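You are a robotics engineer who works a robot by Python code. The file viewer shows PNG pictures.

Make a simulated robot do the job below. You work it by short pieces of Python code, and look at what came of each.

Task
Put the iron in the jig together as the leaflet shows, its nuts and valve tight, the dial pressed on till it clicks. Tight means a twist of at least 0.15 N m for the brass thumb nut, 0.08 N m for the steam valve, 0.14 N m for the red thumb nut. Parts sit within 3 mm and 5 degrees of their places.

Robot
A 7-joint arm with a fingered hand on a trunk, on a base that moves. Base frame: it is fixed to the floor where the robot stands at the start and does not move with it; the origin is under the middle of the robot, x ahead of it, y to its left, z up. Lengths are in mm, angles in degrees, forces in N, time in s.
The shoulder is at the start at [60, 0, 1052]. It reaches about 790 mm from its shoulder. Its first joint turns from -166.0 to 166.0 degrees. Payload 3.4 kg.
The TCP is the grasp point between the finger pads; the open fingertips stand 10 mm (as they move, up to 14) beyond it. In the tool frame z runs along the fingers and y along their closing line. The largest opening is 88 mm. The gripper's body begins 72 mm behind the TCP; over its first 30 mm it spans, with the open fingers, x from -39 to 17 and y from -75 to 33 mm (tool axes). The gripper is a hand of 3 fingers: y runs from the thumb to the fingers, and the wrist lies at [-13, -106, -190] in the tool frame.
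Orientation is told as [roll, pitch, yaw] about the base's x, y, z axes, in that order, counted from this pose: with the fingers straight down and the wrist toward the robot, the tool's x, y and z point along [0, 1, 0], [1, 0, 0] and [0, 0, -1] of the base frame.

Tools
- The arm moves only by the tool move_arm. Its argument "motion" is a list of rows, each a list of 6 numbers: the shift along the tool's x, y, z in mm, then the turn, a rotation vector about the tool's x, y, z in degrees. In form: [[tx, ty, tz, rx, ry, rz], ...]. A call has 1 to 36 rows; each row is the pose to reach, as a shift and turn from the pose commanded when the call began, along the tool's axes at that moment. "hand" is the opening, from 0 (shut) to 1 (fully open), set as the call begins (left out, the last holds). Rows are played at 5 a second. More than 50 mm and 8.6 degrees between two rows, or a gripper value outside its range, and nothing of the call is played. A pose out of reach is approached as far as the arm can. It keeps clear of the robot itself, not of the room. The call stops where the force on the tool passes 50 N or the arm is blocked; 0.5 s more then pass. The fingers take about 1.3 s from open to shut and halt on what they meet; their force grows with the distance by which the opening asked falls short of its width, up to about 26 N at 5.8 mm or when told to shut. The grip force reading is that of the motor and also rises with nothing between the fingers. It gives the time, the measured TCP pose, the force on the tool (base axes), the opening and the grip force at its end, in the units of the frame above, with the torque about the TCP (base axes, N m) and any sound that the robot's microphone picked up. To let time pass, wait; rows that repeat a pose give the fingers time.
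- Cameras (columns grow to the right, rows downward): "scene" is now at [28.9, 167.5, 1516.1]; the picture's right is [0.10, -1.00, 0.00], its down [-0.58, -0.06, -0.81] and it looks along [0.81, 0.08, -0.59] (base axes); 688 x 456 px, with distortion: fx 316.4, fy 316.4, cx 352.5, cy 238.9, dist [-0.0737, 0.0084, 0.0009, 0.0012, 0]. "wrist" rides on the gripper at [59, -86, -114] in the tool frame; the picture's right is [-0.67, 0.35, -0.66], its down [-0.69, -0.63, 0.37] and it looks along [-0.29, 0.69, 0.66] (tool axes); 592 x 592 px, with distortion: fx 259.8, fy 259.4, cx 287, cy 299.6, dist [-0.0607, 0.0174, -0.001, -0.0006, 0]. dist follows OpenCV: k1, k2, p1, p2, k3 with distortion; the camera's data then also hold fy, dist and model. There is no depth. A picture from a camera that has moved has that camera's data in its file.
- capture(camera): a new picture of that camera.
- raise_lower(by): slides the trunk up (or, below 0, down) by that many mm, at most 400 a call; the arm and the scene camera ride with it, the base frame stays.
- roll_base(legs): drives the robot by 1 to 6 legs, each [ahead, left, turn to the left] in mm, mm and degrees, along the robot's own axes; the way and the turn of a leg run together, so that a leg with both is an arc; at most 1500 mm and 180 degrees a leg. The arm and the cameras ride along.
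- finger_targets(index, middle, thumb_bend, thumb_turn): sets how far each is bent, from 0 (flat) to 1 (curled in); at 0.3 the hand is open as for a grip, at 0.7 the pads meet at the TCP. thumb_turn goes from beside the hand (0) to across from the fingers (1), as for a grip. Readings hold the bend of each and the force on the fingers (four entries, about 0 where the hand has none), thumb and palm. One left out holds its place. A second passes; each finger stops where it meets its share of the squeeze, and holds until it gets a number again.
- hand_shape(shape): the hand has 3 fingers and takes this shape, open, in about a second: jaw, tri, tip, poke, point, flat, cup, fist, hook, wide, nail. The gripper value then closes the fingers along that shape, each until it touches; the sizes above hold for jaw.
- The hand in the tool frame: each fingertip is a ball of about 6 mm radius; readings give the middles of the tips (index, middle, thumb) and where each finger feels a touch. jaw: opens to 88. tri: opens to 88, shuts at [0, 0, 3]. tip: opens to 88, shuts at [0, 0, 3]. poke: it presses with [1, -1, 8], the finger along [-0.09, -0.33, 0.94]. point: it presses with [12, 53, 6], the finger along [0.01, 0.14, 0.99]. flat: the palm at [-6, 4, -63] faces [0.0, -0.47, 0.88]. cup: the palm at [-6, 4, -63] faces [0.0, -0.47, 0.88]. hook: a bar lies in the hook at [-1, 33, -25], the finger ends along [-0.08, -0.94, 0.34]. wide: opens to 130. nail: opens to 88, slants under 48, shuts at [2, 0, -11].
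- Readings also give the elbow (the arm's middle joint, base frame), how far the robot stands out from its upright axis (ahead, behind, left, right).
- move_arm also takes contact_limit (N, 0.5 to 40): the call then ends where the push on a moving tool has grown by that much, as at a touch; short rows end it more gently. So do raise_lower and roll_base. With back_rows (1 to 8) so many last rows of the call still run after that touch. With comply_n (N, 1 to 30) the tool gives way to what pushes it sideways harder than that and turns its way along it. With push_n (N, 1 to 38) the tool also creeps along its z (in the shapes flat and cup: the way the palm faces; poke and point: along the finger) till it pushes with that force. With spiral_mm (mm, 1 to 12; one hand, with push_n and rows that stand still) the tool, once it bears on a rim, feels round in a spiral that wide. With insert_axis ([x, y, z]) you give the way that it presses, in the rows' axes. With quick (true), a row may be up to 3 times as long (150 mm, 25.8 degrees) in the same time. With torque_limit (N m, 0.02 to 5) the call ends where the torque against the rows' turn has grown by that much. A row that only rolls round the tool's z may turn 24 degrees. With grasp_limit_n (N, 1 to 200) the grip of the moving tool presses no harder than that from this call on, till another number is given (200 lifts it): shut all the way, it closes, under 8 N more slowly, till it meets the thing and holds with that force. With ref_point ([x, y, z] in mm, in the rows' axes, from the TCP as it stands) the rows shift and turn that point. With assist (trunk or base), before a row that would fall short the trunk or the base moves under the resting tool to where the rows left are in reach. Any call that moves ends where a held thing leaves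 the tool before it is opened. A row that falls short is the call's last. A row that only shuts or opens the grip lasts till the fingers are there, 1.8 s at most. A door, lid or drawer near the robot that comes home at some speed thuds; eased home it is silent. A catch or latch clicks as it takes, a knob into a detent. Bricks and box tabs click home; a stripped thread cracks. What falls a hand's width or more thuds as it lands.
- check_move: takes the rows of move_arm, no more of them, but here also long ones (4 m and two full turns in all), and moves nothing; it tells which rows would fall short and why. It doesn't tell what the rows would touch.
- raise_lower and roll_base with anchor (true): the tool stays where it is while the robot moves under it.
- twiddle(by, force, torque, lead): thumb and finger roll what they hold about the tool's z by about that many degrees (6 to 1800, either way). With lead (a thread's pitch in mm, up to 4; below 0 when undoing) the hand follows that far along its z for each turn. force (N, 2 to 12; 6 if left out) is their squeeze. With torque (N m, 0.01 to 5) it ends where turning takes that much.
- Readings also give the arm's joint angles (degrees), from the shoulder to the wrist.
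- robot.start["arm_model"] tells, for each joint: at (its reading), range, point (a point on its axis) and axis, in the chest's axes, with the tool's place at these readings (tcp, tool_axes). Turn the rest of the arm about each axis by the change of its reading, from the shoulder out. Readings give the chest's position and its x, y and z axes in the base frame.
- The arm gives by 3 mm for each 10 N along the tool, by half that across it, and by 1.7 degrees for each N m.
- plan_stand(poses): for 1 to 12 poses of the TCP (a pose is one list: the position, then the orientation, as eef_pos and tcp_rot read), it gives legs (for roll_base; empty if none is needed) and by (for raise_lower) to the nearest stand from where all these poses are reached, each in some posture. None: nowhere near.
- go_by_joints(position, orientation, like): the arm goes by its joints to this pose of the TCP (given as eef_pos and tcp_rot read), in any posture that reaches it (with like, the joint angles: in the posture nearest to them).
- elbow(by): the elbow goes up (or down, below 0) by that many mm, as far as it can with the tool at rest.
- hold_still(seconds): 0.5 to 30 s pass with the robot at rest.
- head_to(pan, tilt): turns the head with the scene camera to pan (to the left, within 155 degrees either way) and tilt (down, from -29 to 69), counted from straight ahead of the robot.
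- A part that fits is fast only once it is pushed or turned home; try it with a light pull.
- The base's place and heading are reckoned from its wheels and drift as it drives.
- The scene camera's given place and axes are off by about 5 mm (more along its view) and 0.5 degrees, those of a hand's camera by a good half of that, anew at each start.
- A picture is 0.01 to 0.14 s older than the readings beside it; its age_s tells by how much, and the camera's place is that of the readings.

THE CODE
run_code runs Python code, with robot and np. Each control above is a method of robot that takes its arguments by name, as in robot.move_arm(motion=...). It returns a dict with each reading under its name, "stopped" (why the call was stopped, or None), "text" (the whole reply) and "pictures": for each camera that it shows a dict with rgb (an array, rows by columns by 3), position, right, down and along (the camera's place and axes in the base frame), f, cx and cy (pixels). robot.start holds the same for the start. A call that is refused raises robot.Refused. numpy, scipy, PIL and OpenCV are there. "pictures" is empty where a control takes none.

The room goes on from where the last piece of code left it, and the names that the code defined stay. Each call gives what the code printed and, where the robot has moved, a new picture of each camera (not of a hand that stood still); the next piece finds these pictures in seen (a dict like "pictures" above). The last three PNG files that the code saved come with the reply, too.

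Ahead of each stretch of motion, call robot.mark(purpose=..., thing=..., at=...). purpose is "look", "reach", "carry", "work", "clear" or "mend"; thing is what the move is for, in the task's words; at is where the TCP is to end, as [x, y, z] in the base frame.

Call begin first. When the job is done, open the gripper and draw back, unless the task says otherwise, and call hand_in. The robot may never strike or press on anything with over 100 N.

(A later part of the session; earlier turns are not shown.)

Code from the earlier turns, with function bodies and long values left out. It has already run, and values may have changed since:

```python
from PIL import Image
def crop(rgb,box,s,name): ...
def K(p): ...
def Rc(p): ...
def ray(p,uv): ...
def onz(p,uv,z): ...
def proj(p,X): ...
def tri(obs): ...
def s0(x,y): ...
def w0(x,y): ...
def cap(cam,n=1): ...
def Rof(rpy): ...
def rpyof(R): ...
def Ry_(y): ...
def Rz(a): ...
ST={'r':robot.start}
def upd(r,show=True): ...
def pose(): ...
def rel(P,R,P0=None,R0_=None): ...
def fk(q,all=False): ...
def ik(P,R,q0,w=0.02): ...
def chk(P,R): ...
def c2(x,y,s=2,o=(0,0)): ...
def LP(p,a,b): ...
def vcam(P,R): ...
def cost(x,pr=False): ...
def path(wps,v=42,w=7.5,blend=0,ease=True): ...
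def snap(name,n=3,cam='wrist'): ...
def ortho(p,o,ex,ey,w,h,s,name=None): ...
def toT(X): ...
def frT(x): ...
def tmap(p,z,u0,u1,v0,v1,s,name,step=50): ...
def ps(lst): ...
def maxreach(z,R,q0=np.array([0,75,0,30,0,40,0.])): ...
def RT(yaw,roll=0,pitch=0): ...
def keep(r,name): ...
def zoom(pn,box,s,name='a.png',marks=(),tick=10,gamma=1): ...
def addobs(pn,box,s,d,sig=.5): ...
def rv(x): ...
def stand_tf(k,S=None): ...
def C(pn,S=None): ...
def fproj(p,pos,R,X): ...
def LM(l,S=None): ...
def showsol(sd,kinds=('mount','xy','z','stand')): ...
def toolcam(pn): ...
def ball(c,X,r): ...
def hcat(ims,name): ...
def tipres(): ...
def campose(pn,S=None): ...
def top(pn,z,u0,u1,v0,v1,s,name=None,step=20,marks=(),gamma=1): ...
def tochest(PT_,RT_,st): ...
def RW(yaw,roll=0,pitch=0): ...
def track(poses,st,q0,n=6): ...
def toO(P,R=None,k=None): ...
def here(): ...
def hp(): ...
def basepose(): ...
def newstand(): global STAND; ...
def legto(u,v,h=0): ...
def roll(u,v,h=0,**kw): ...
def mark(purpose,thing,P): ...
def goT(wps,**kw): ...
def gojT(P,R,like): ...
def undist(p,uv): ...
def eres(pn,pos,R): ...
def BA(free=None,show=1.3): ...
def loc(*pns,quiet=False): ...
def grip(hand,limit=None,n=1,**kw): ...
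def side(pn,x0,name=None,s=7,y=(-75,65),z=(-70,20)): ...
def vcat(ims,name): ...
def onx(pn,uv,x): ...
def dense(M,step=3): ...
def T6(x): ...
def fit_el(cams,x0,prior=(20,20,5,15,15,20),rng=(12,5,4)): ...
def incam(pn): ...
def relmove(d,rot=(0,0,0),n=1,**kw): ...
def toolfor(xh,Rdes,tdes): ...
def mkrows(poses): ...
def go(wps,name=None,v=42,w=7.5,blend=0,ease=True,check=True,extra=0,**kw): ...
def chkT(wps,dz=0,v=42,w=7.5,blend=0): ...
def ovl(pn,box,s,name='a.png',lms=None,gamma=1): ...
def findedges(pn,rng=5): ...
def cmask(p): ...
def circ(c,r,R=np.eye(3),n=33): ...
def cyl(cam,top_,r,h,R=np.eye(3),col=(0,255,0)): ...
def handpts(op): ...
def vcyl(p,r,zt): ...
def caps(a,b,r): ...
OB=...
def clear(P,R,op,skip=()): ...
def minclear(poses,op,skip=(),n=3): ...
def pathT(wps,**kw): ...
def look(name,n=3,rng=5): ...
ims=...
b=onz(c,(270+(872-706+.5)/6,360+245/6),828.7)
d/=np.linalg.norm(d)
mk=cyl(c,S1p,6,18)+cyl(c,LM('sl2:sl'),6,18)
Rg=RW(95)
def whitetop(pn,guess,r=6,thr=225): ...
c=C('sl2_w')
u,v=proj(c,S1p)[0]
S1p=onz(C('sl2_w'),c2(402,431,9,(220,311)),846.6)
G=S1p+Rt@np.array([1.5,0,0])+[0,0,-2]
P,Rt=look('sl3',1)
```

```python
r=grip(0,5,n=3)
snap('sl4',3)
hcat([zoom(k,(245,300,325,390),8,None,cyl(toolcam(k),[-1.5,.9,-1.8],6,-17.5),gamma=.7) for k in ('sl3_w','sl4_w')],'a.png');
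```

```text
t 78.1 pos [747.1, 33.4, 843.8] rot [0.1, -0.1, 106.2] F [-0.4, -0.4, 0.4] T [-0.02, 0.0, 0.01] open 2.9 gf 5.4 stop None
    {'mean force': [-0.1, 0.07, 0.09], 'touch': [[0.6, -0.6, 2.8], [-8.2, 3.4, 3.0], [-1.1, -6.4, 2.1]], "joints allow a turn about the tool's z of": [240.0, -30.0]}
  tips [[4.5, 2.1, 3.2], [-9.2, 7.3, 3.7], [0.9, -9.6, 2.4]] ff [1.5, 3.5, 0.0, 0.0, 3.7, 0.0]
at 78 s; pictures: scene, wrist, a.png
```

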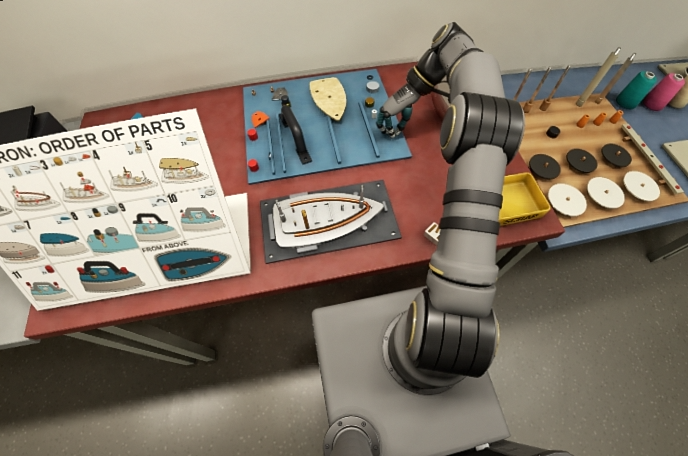

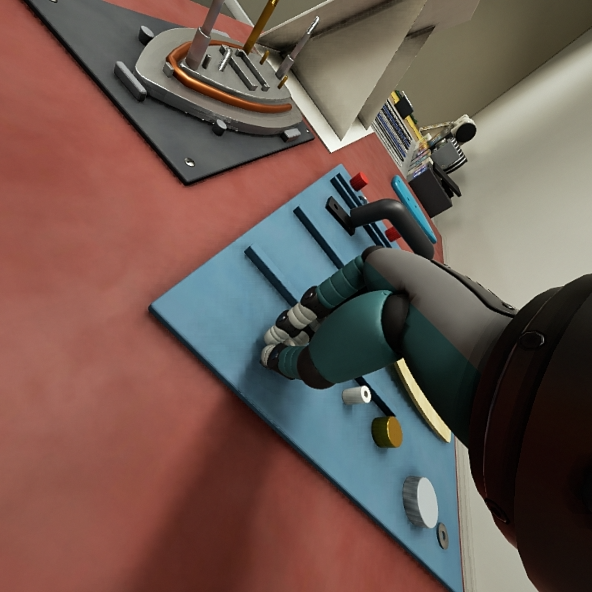

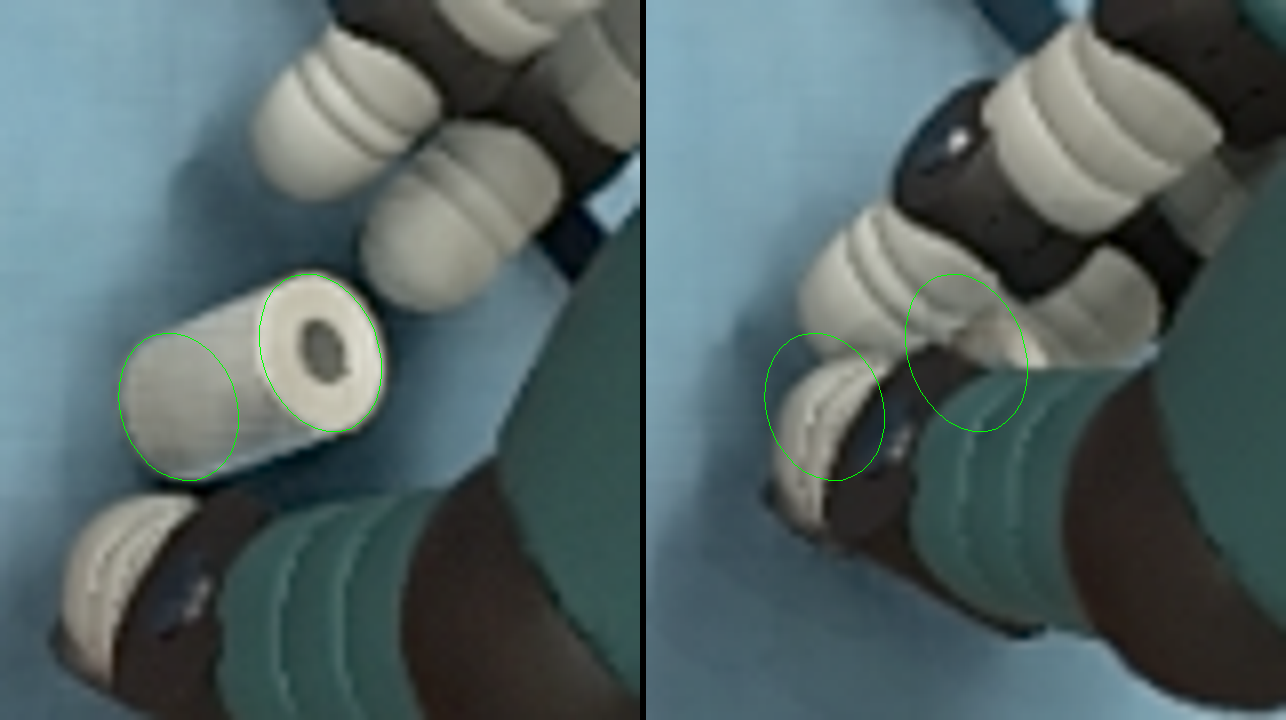

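```python
mark('mend','ceramic sleeve',G)
r=grip(0.3,n=1)
snap('sl5',2)
relmove([0,0,18],n=2)
r=upd(robot.hand_shape(shape='tri'));print(r['fingertips'],r['bend'])
r=grip(0.28,n=1)
P,Rt=look('sl6')
hcat([zoom('sl5_w',(245,300,325,390),7,None,gamma=.7),zoom('sl6_w',(225,300,325,390),7,None,gamma=.7)],'a.png');
```

```text
t 79.5 pos [747.1, 33.4, 843.8] rot [0.1, -0.1, 106.2] F [0.8, -0.2, 0.0] T [0.02, -0.01, -0.01] open 26.2 gf 0.1 stop None
    {'mean force': [0.07, -0.1, -0.14], "joints allow a turn about the tool's z of": [240.0, -30.0]}
  tips [[4.8, 19.9, 3.5], [-10.3, 19.0, 2.9], [0.7, -20.4, 2.2]] ff [0.1, 0.0, 0.0, 0.0, 0.1, 0.1]
t 80.4 pos [746.9, 33.2, 862.2] rot [0.2, -0.1, 106.2] F [0.1, 0.3, 0.0] T [-0.02, -0.01, -0.03] open 26.2 gf 0.0 stop None
    {"joints allow a turn about the tool's z of": [240.0, -20.0]}
  T: [ 313.8 -253.4  862.2] yaw 95.1 roll 0.2 pitch -0.1 q [22, 50, 5, 55, 30, 90, -117] chest z 961.5
t 81.3 pos [747.0, 33.2, 862.4] rot [0.1, -0.1, 106.2] F [0.1, 1.2, 1.0] T [-0.01, 0.02, -0.01] open 81.5 gf 0.0 stop None
[[6.6, 46.8, 2.9], [-7.4, 49.4, 3.8], [0.7, -48.9, 0.6]] [0.32, 0.31, 0.35, 0.98]
t 83.2 pos [747.0, 33.2, 862.4] rot [0.1, -0.1, 106.2] F [-1.1, 0.4, 0.3] T [-0.01, 0.02, -0.02] open 25.2 gf 0.0 stop None
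    {'mean force': [-0.26, -0.05, -0.02], "joints allow a turn about the tool's z of": [240.0, -20.0]}
  tips [[6.2, 18.6, 2.6], [-6.4, 18.3, 3.4], [-0.2, -18.3, 1.8]] ff [0.0, 0.0, 0.0, 0.0, 0.1, 0.0]
  cam says [ 314.47 -252.09  862.41] [ 0.09 -0.14 95.06] ['pAB', 'pBC', 'pCD', 'pDA', 'mAB', 'mCD', 'mDA']
at 83 s; pictures: scene, wrist, a.png
```

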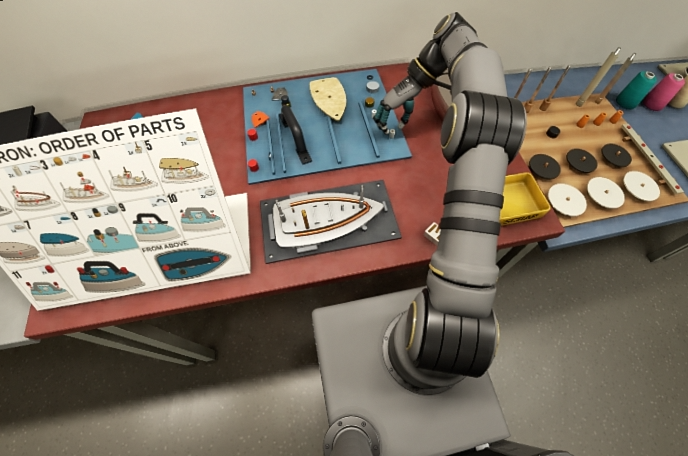

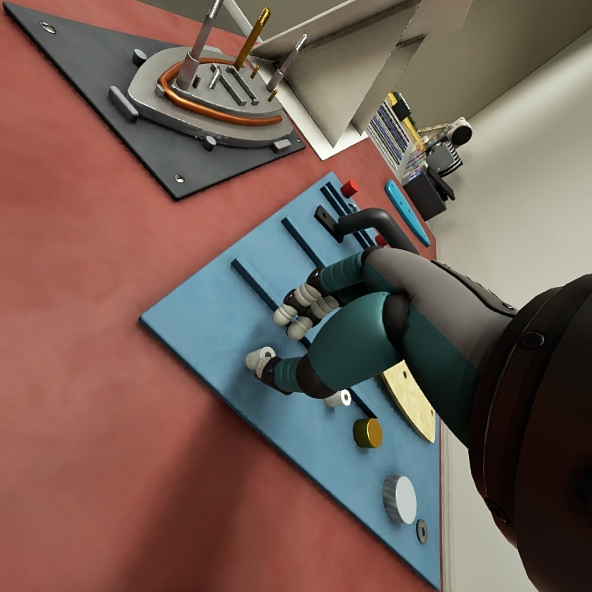

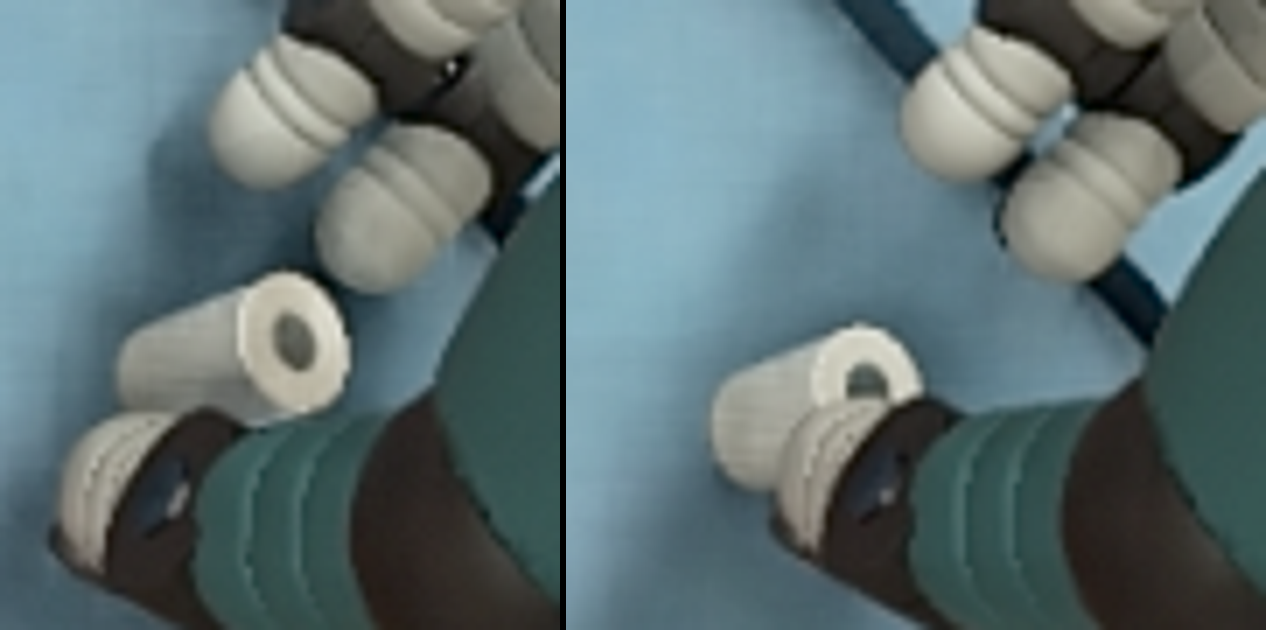

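```python
S1p=onz(C('sl6_w'),c2(301,386,7,(225,300)),846.6);print(S1p)
G=np.r_[S1p[:2],839.4];print(G-P)
relmove(G-P+[0,0,.5],n=3,extra=1)
P,Rt=look('sl7',1);print((S1p-P)@Rt)
zoom('sl7_w',(245,300,325,390),7,'a.png',cyl(toolcam('sl7_w'),[0,0,-7.2],6,-17.5),gamma=.7);
```

```text
[ 317.88 -253.01  846.6 ]
[  3.41  -0.92 -23.01]
t 84.3 pos [751.7, 33.1, 839.0] rot [0.1, -0.1, 106.2] F [0.8, 0.4, -0.2] T [0.06, -0.02, -0.02] open 24.8 gf 0.1 stop None
    {"joints allow a turn about the tool's z of": [240.0, -20.0]}
  T: [ 318.4 -254.4  839. ] yaw 95.1 roll 0.1 pitch -0.1 q [22, 53, 5, 55, 30, 88, -118] chest z 961.5
sl7_w [('pD:plate', 'pA:plate', -0.4)]
  cam says [ 317.62 -252.87  839.53] [ 0.05 -0.09 95.02] ['pBC', 'pCD', 'pDA', 'mAB', 'mCD', 'mDA']
[-0.25 -0.15 -7.07]
at 84 s; pictures: scene, wrist, a.png
```

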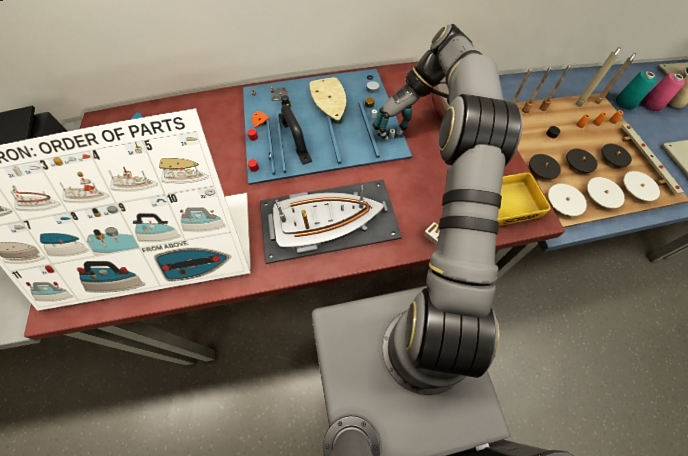

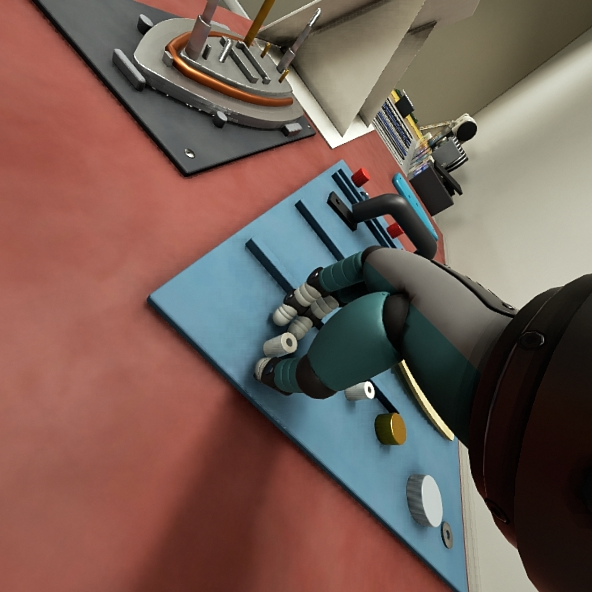

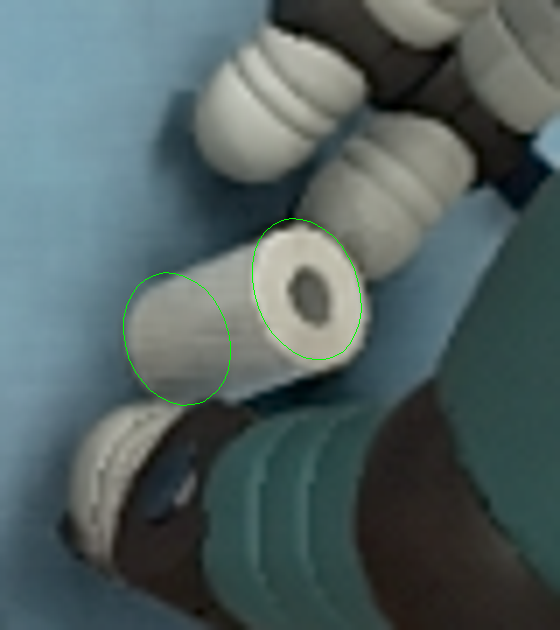

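```python
r=grip(0,4,n=3)
snap('sl8',3)
zoom('sl8_w',(245,300,325,390),9,'a.png',cyl(toolcam('sl8_w'),[0,0,-7.2],6,-17.5),gamma=.7);
```

```text
t 86.0 pos [751.7, 33.1, 839.1] rot [0.1, -0.1, 106.2] F [0.0, 0.6, 0.2] T [-0.01, -0.05, 0.01] open 4.0 gf 3.2 stop None
    {'mean force': [0.2, -0.04, 0.37], 'touch': [[4.5, 5.0, 2.9], [-4.4, 5.3, 4.1], [1.4, -4.6, 3.2]], "joints allow a turn about the tool's z of": [240.0, -20.0]}
  tips [[6.8, 8.1, 3.2], [-7.4, 8.3, 4.3], [1.2, -9.2, 3.7]] ff [0.9, 3.2, 0.0, 0.0, 3.7, 0.0]
at 86 s; pictures: scene, wrist, a.png
```

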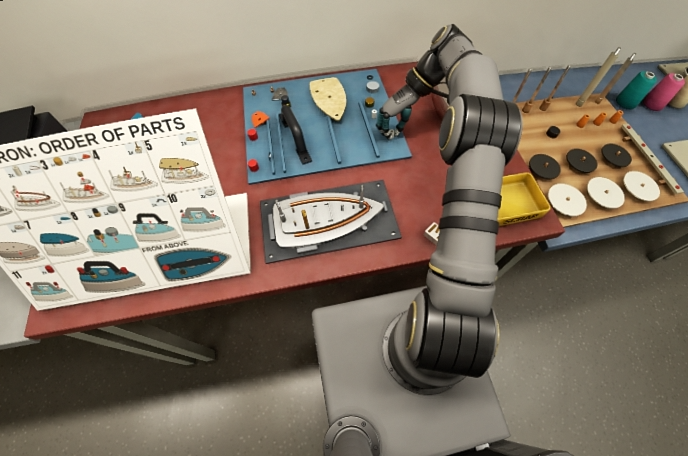

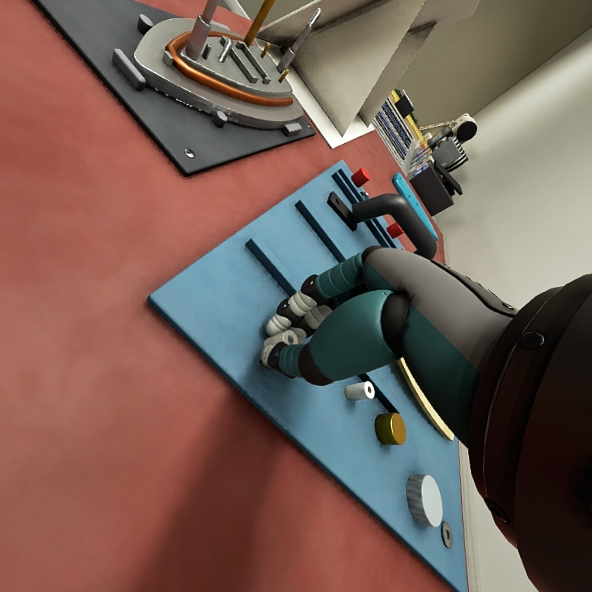

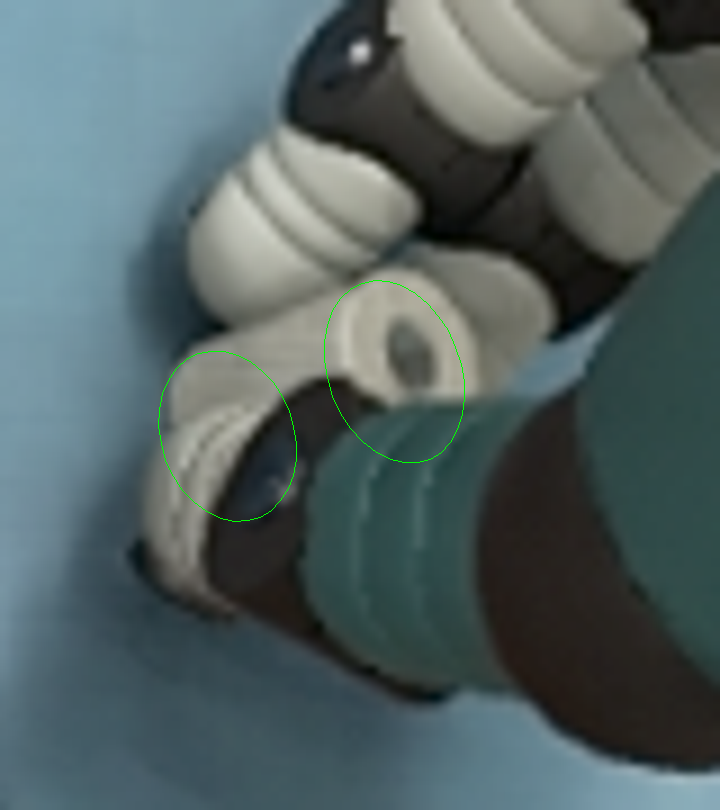

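```python
def tz(pn,uv,z): return onz(toolcam(pn),uv,z)
h=tz('sl8_w',c2(409,353,9,(245,300)),-7.1);print(h)
OB['sl2']=vcyl(LM('sl2:sl'),6,846.6)
Rd=RW(148);pin=LM('pin1:pin');Pd=np.r_[pin[:2],878.]-Rd@np.r_[h[:2],0]
P,R=here();mark('carry','ceramic sleeve',Pd-[0,0,18])
w=[(P+[0,0,35],R),((215,-120,925),RW(120)),(Pd+[6,-4,58],Rd),(Pd+[0,0,40],Rd),(Pd,Rd)]
print(minclear(pathT(w,v=8,w=2,blend=4),12))
goT(w,v=32,blend=1,extra=2)
P,Rt=look('sl9');print(ST['r']['finger forces'])
c=C('sl9_w');u,v=proj(c,pin)[0]
zoom('sl9_w',(235,300,325,390),10,'a.png',cyl(toolcam('sl9_w'),h,6,-17.5)+cyl(c,pin,1.6,13.3,col=(255,0,255)),gamma=.8)
ovl('sl9_w',(100,150,400,520),3,'b.png');
```

```text
[-0.36  1.91 -7.1 ]
[('pipe', 10.9), ('rs2', 11.1), ('rs', 11.3)]
t 89.8 pos [496.7, 242.9, 877.5] rot [-0.2, -0.1, 159.0] F [-0.2, 0.3, -0.7] T [-0.01, 0.03, 0.01] open 2.7 gf 4.1 stop None
    {'mean force': [0.02, -0.14, -0.41], 'touch': [[2.5, 4.1, 2.3], [-5.5, 4.1, 4.4], [0.0, -5.3, 3.0]], "joints allow a turn about the tool's z of": [130.0, -100.0]}
  T: [108.5   0.5 877.5] yaw 147.9 roll -0.2 pitch -0.1 q [-1, 19, 22, 103, 23, 82, -132] chest z 961.2
  cam says [109.41   1.48 878.07] [ -0.19  -0.08 147.91] ['pAB', 'pBC', 'pDA', 'mDA']
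[1.0, 3.5, 0.0, 0.0, 3.7, 0.0]
at 90 s; pictures: scene, wrist, a.png, b.png
```

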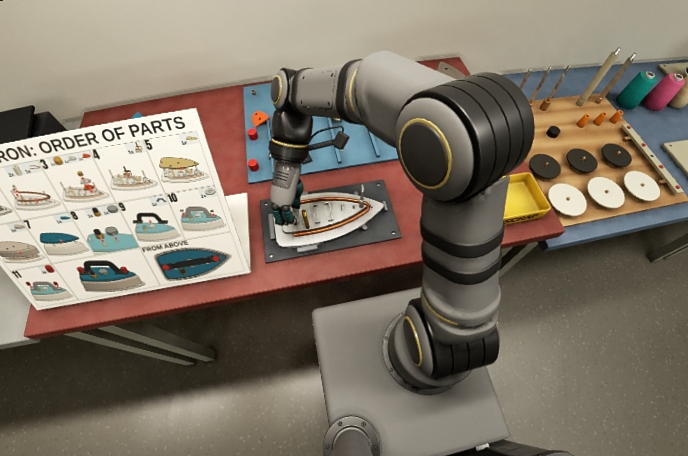

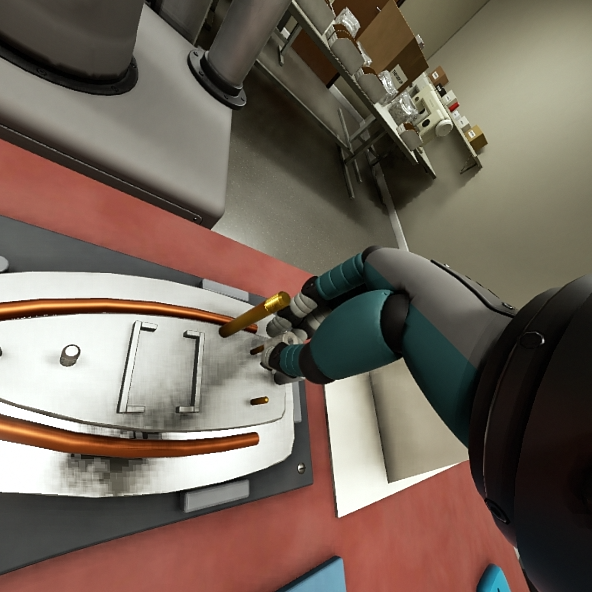

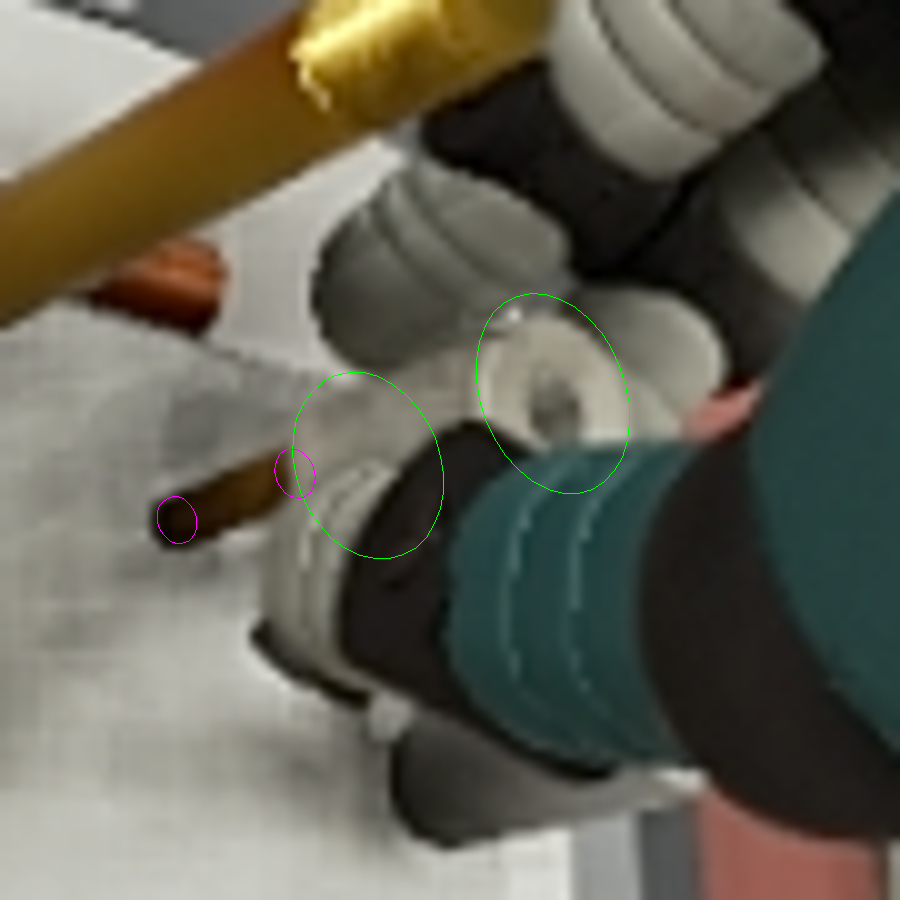

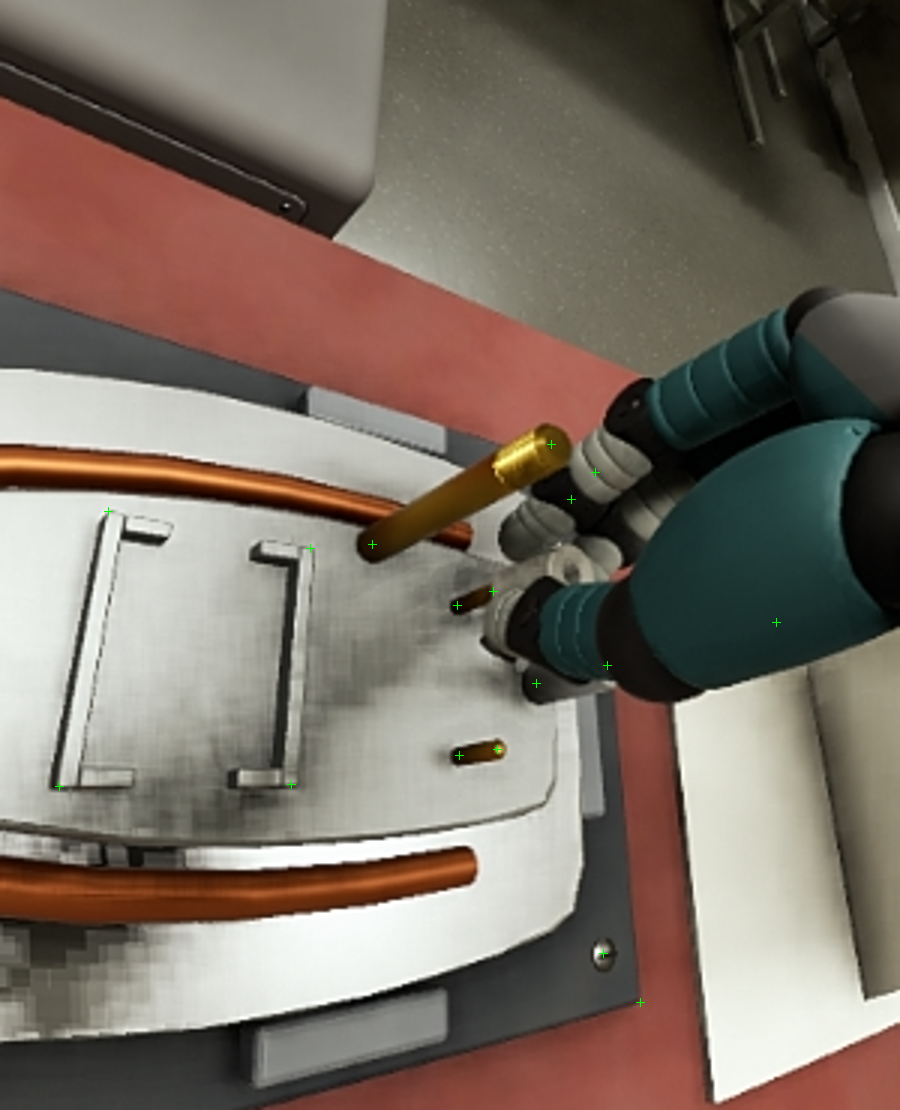

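```python
h=tz('sl9_w',c2(555,407,10,(235,300)),-7.1);pb=tz('sl9_w',c2(177,523,10,(235,300)),P[2]-848.8);print(h,pb,(LM('pin1:boss')-P)@Rt)
d=Rt@np.r_[(pb-h)[:2],0];print(d)
relmove(d+[0,0,-3.5],n=1,extra=1)
P,Rt=look('sl10',2);print((LM('pin1:pin')-P)@Rt)
c=C('sl10_w')
zoom('sl10_w',(235,300,325,390),10,'a.png',cyl(toolcam('sl10_w'),h,6,-17.5)+cyl(c,pin,1.9,13.3,col=(255,0,255)),gamma=.8);
```

```text
[-0.81  1.13 -7.1 ] [ 1.28  1.3  29.27] [ 1.34  1.54 29.37]
[-1.26 -1.68 -0.01]
t 90.3 pos [495.1, 241.9, 875.8] rot [-0.2, -0.1, 159.0] F [0.2, 0.3, 0.1] T [-0.04, 0.01, 0.03] open 2.3 gf 4.4 stop None
    {'touch': [[2.9, 4.3, 2.5], [-5.2, 4.2, 4.6], [-0.3, -5.3, 3.0]], "joints allow a turn about the tool's z of": [130.0, -100.0]}
  T: [106.8  -0.2 875.8] yaw 147.9 roll -0.2 pitch -0.1 q [-1, 19, 22, 104, 23, 81, -132] chest z 961.2
  cam says [107.8    0.3  874.79] [ -0.21  -0.11 147.9 ] ['pAB', 'pBC', 'pDA', 'mDA']
[-0.56  0.82 12.8 ]
at 90 s; pictures: scene, wrist, a.png
```

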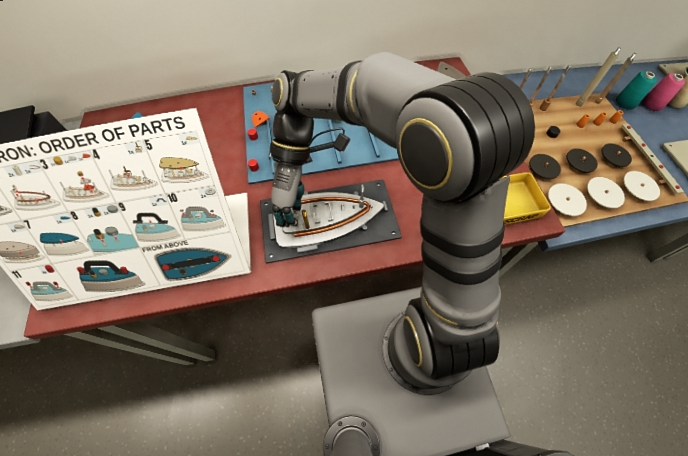

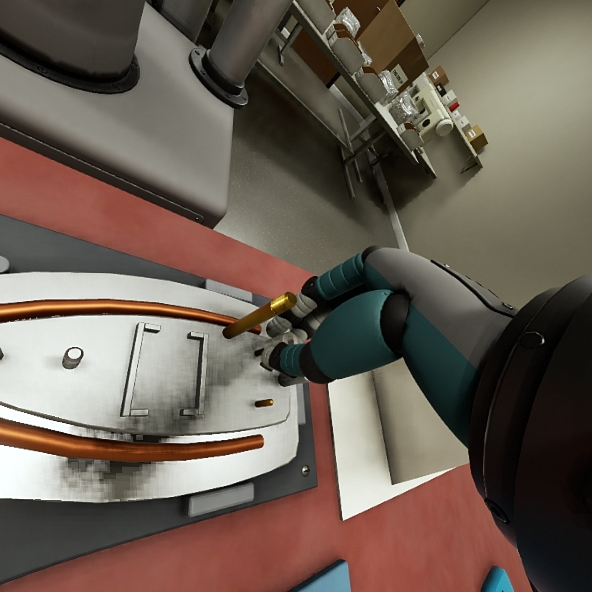

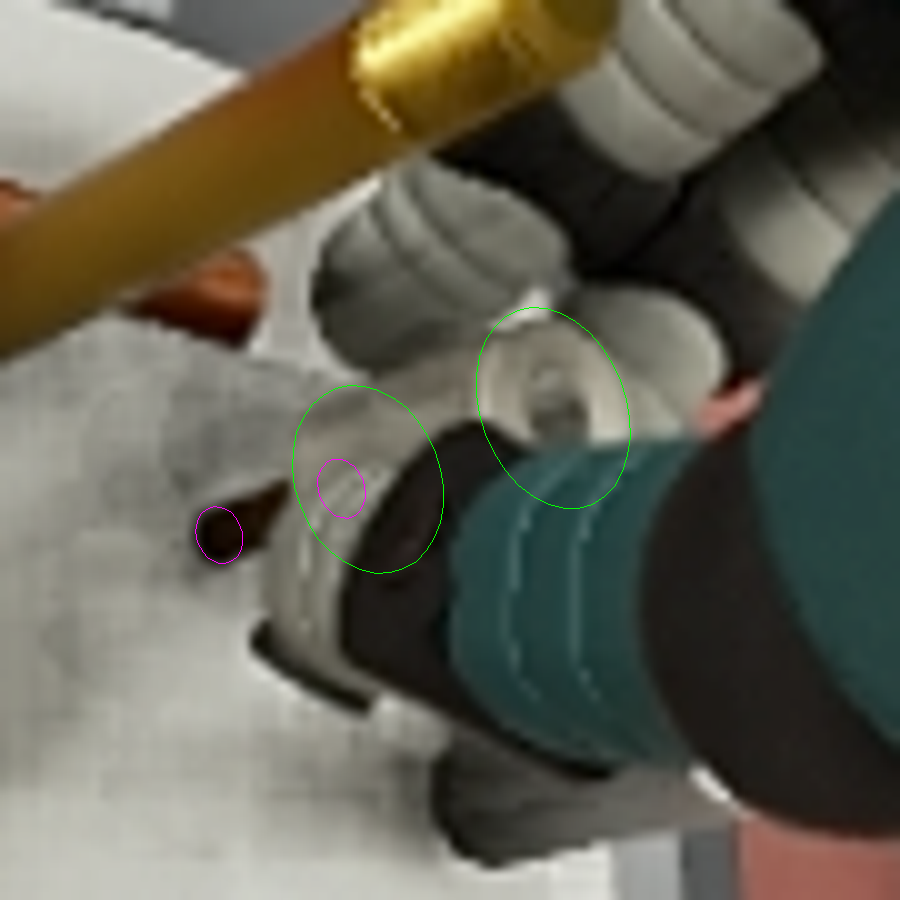

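```python
relmove(Rt@np.array([0,-.4,0])+[0,0,-6],n=3,extra=2,contact_limit=2.5);print(ST['r']['finger forces'])
P,Rt=look('sl11',2);print((LM('pin1:pin')-P)@Rt)
c=C('sl11_w')
zoom('sl11_w',(235,300,325,390),8,'a.png',cyl(toolcam('sl11_w'),[-.55,1.5,-7.1],6,-17.5)+cyl(c,pin,1.9,13.3,col=(255,0,255)),gamma=.8);
```

```text
t 91.7 pos [495.3, 240.8, 867.7] rot [-0.2, -0.1, 159.0] F [0.0, 0.5, -0.4] T [0.01, 0.0, 0.05] open 2.8 gf 4.1 stop None
    {'mean force': [0.12, 0.9, -0.15], 'touch': [[4.2, 4.7, 3.0], [-5.5, 5.7, 4.0], [0.1, -5.2, 2.8]], "joints allow a turn about the tool's z of": [130.0, -100.0]}
  T: [106.8  -1.3 867.7] yaw 147.9 roll -0.2 pitch -0.1 q [-1, 20, 22, 104, 23, 80, -133] chest z 961.2
[1.0, 4.2, 0.1, 0.0, 3.9, 0.0]
  cam says [107.66  -0.46 868.51] [ -0.23  -0.12 147.87] ['pAB', 'pBC', 'pDA']
[-1.3   1.12  6.52]
at 92 s; pictures: scene, wrist, a.png
```

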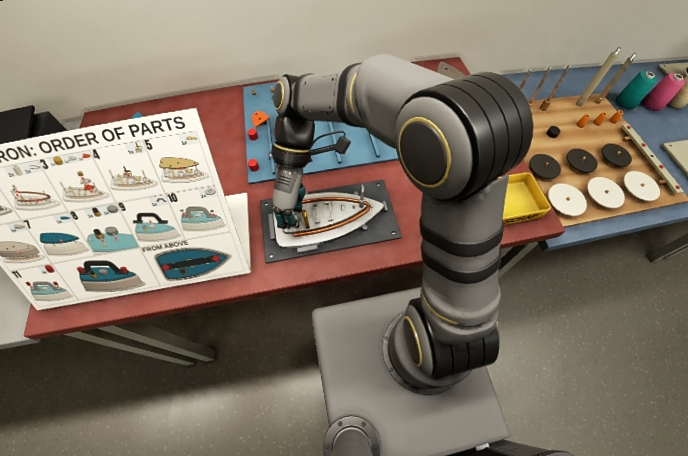

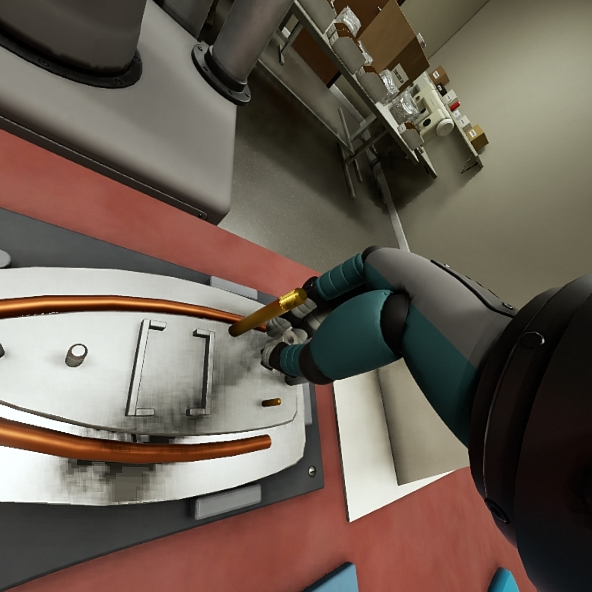

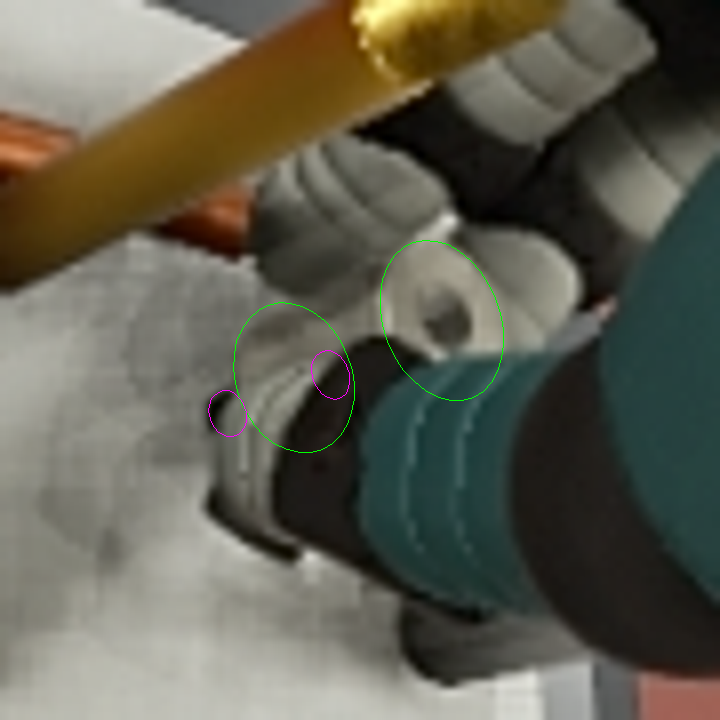

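```python
relmove([.2,.7,-8.2],n=4,contact_limit=3)
mark('clear','ceramic sleeve',P+[0,0,60])
r=grip(0.27,n=1)
P,Rt=look('sl12',2);c=C('sl12_w')
zoom('sl12_w',(235,300,325,390),8,'a.png',cyl(c,LM('pin1:boss')+[0,0,17.5],6,17.5),gamma=.8);
```

```text
t 92.9 pos [497.1, 242.5, 860.8] rot [-0.2, -0.1, 159.0] F [-0.6, 0.2, -0.6] T [-0.03, 0.01, 0.0] open 2.8 gf 3.3 stop None
    {'touch': [[3.8, 4.6, 3.7], [-5.1, 4.8, 4.5], [-0.2, -3.8, 3.1]], "joints allow a turn about the tool's z of": [130.0, -110.0]}
  T: [108.8   0.  860.8] yaw 147.9 roll -0.2 pitch -0.1 q [-1, 21, 22, 104, 23, 79, -133] chest z 961.2
t 94.3 pos [497.3, 242.6, 860.8] rot [-0.2, -0.1, 159.0] F [-0.1, 0.0, -0.1] T [0.01, 0.0, 0.03] open 21.0 gf 0.0 stop None
    {'mean force': [-0.4, -0.05, 0.02], "joints allow a turn about the tool's z of": [130.0, -110.0]}
  tips [[6.4, 18.0, 4.4], [-7.8, 17.1, 4.4], [-1.0, -18.5, 2.9]] ff [0.0, 0.0, 0.0, 0.0, 0.0, 0.0]
  cam says [108.97   0.48 859.9 ] [ -0.15  -0.07 147.86] ['pAB', 'pBC', 'pDA']
at 94 s; pictures: scene, wrist, a.png
```

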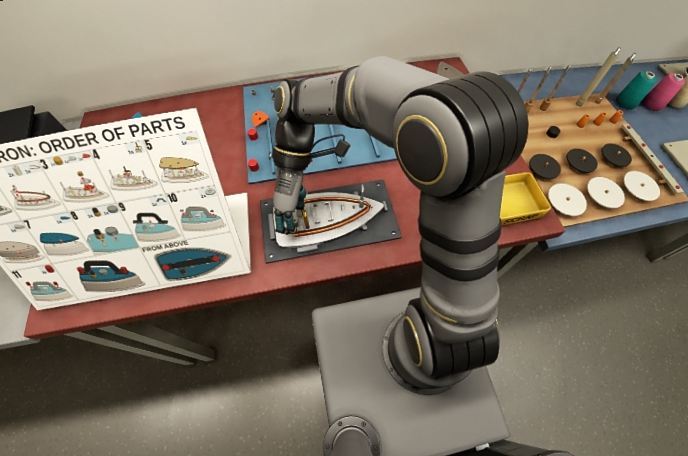

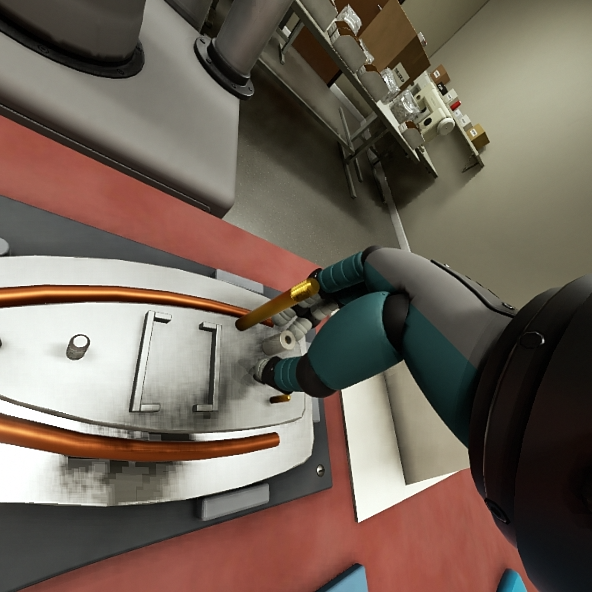

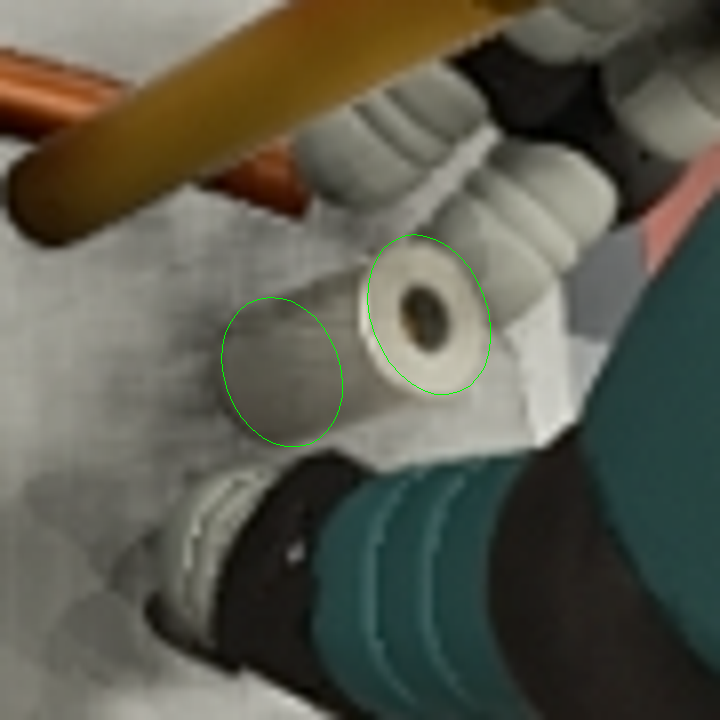

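```python
OB['slA']=vcyl(LM('pin1:pin'),6,866.5);S2p=LM('sl2:sl');Rg=RW(8)
P,R=here();mark('reach','ceramic sleeve',np.r_[S2p[:2],839.4])
w=[(P+[0,0,68],R),((200,-80,935),RW(100)),((370,-215,890),RW(15)),(np.r_[S2p[:2],875],Rg),(np.r_[S2p[:2],860],Rg)]
print(minclear(pathT(w,v=8,w=2,blend=4),24,skip=('sl2','slA')))
goT(w,blend=1,extra=2)
P,Rt=look('sm1');c=C('sm1_w')
zoom('sm1_w',(230,305,320,395),8,'a.png',cyl(c,S2p,6,17.5),gamma=.8);
```

```text
[('rs', 12.4), ('rs2', 14.3), ('pipe', 14.7)]
t 99.2 pos [820.9, 72.5, 861.2] rot [-0.2, -0.2, 19.3] F [0.0, -0.6, 0.5] T [0.0, -0.01, 0.0] open 20.9 gf 0.1 stop None
    {'mean force': [0.13, -0.38, 0.01], "joints allow a turn about the tool's z of": [100.0, -60.0]}
  T: [ 393.9 -229.1  861.2] yaw 8.2 roll -0.2 pitch -0.2 q [2, 33, -9, 85, 30, 30, -38] chest z 961.2
  cam says [ 394.34 -229.07  861.79] [-0.21 -0.22  8.16] ['mBC', 'mCD']
at 99 s; pictures: scene, wrist, a.png
```

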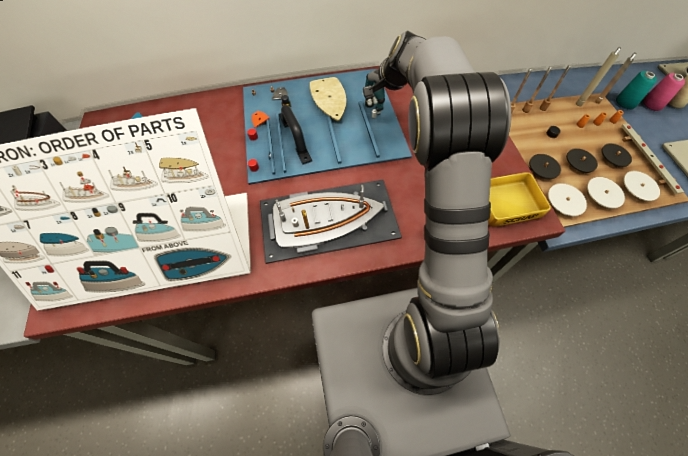

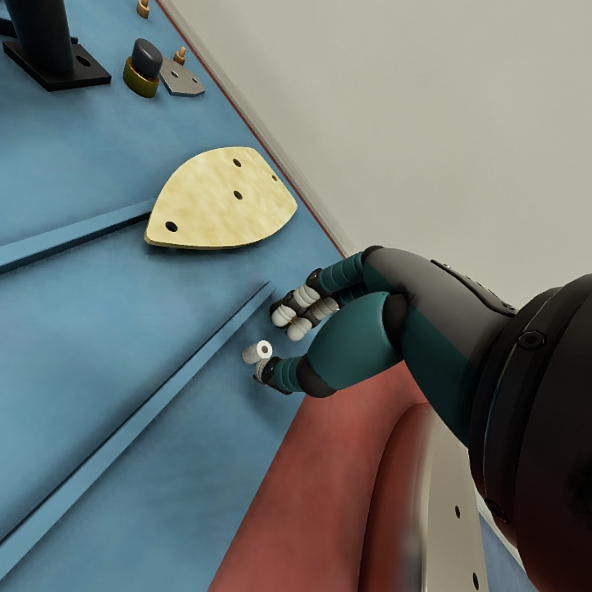

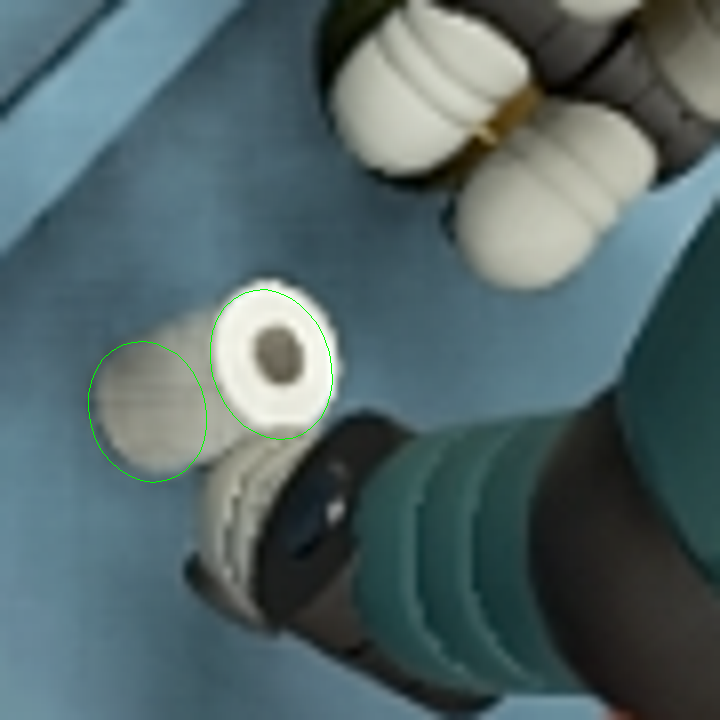

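```python
S2p=onz(c,c2(278,354,8,(230,305)),846.6);G=np.r_[S2p[:2],839.6]-Rt@np.array([0,.7,0]);print(S2p,G-P)
relmove(G-P+[0,0,.5],n=3,extra=1)
P,Rt=look('sm2',1);e=(S2p-P)@Rt;print(e)
if abs(e[0])>1.2: raise RuntimeError('off centre')
r=grip(0,4,n=3)
snap('sm3',3)
hcat([zoom(k,(245,300,325,390),8,None,cyl(toolcam(k),[0,1,-7.1],6,-17.5),gamma=.7) for k in('sm2_w','sm3_w')],'a.png');
```

```text
[ 394.27 -228.21  846.6 ] [ -0.76   0.76 -22.19]
t 100.2 pos [818.6, 73.2, 839.7] rot [-0.2, -0.2, 19.4] F [-0.5, -0.5, 0.7] T [-0.02, -0.01, 0.0] open 20.9 gf 0.1 stop None
    {'touch': [None, [-7.0, 35.9, -2.0], None], "joints allow a turn about the tool's z of": [100.0, -70.0]}
  T: [ 391.8 -227.9  839.7] yaw 8.3 roll -0.2 pitch -0.2 q [3, 34, -7, 86, 32, 27, -41] chest z 961.2
  cam says [ 391.82 -228.2   839.77] [-0.23 -0.22  8.28] ['mCD']
[-0.39  2.45 -6.82]
t 101.9 pos [818.5, 73.2, 839.3] rot [-0.2, -0.2, 19.4] F [-0.1, -0.7, -0.1] T [0.03, -0.02, -0.02] open 4.7 gf 4.3 stop None
    {'mean force': [0.04, 0.24, 0.0], 'touch': [[5.4, 3.6, 3.6], [-3.7, 4.3, 3.2], [0.3, -4.8, 2.9]], "joints allow a turn about the tool's z of": [100.0, -70.0]}
  tips [[8.3, 8.1, 2.3], [-7.6, 7.1, 2.8], [1.3, -8.8, 2.3]] ff [1.9, 2.3, 0.1, 0.1, 3.8, 0.0]
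at 102 s; pictures: scene, wrist, a.png
```

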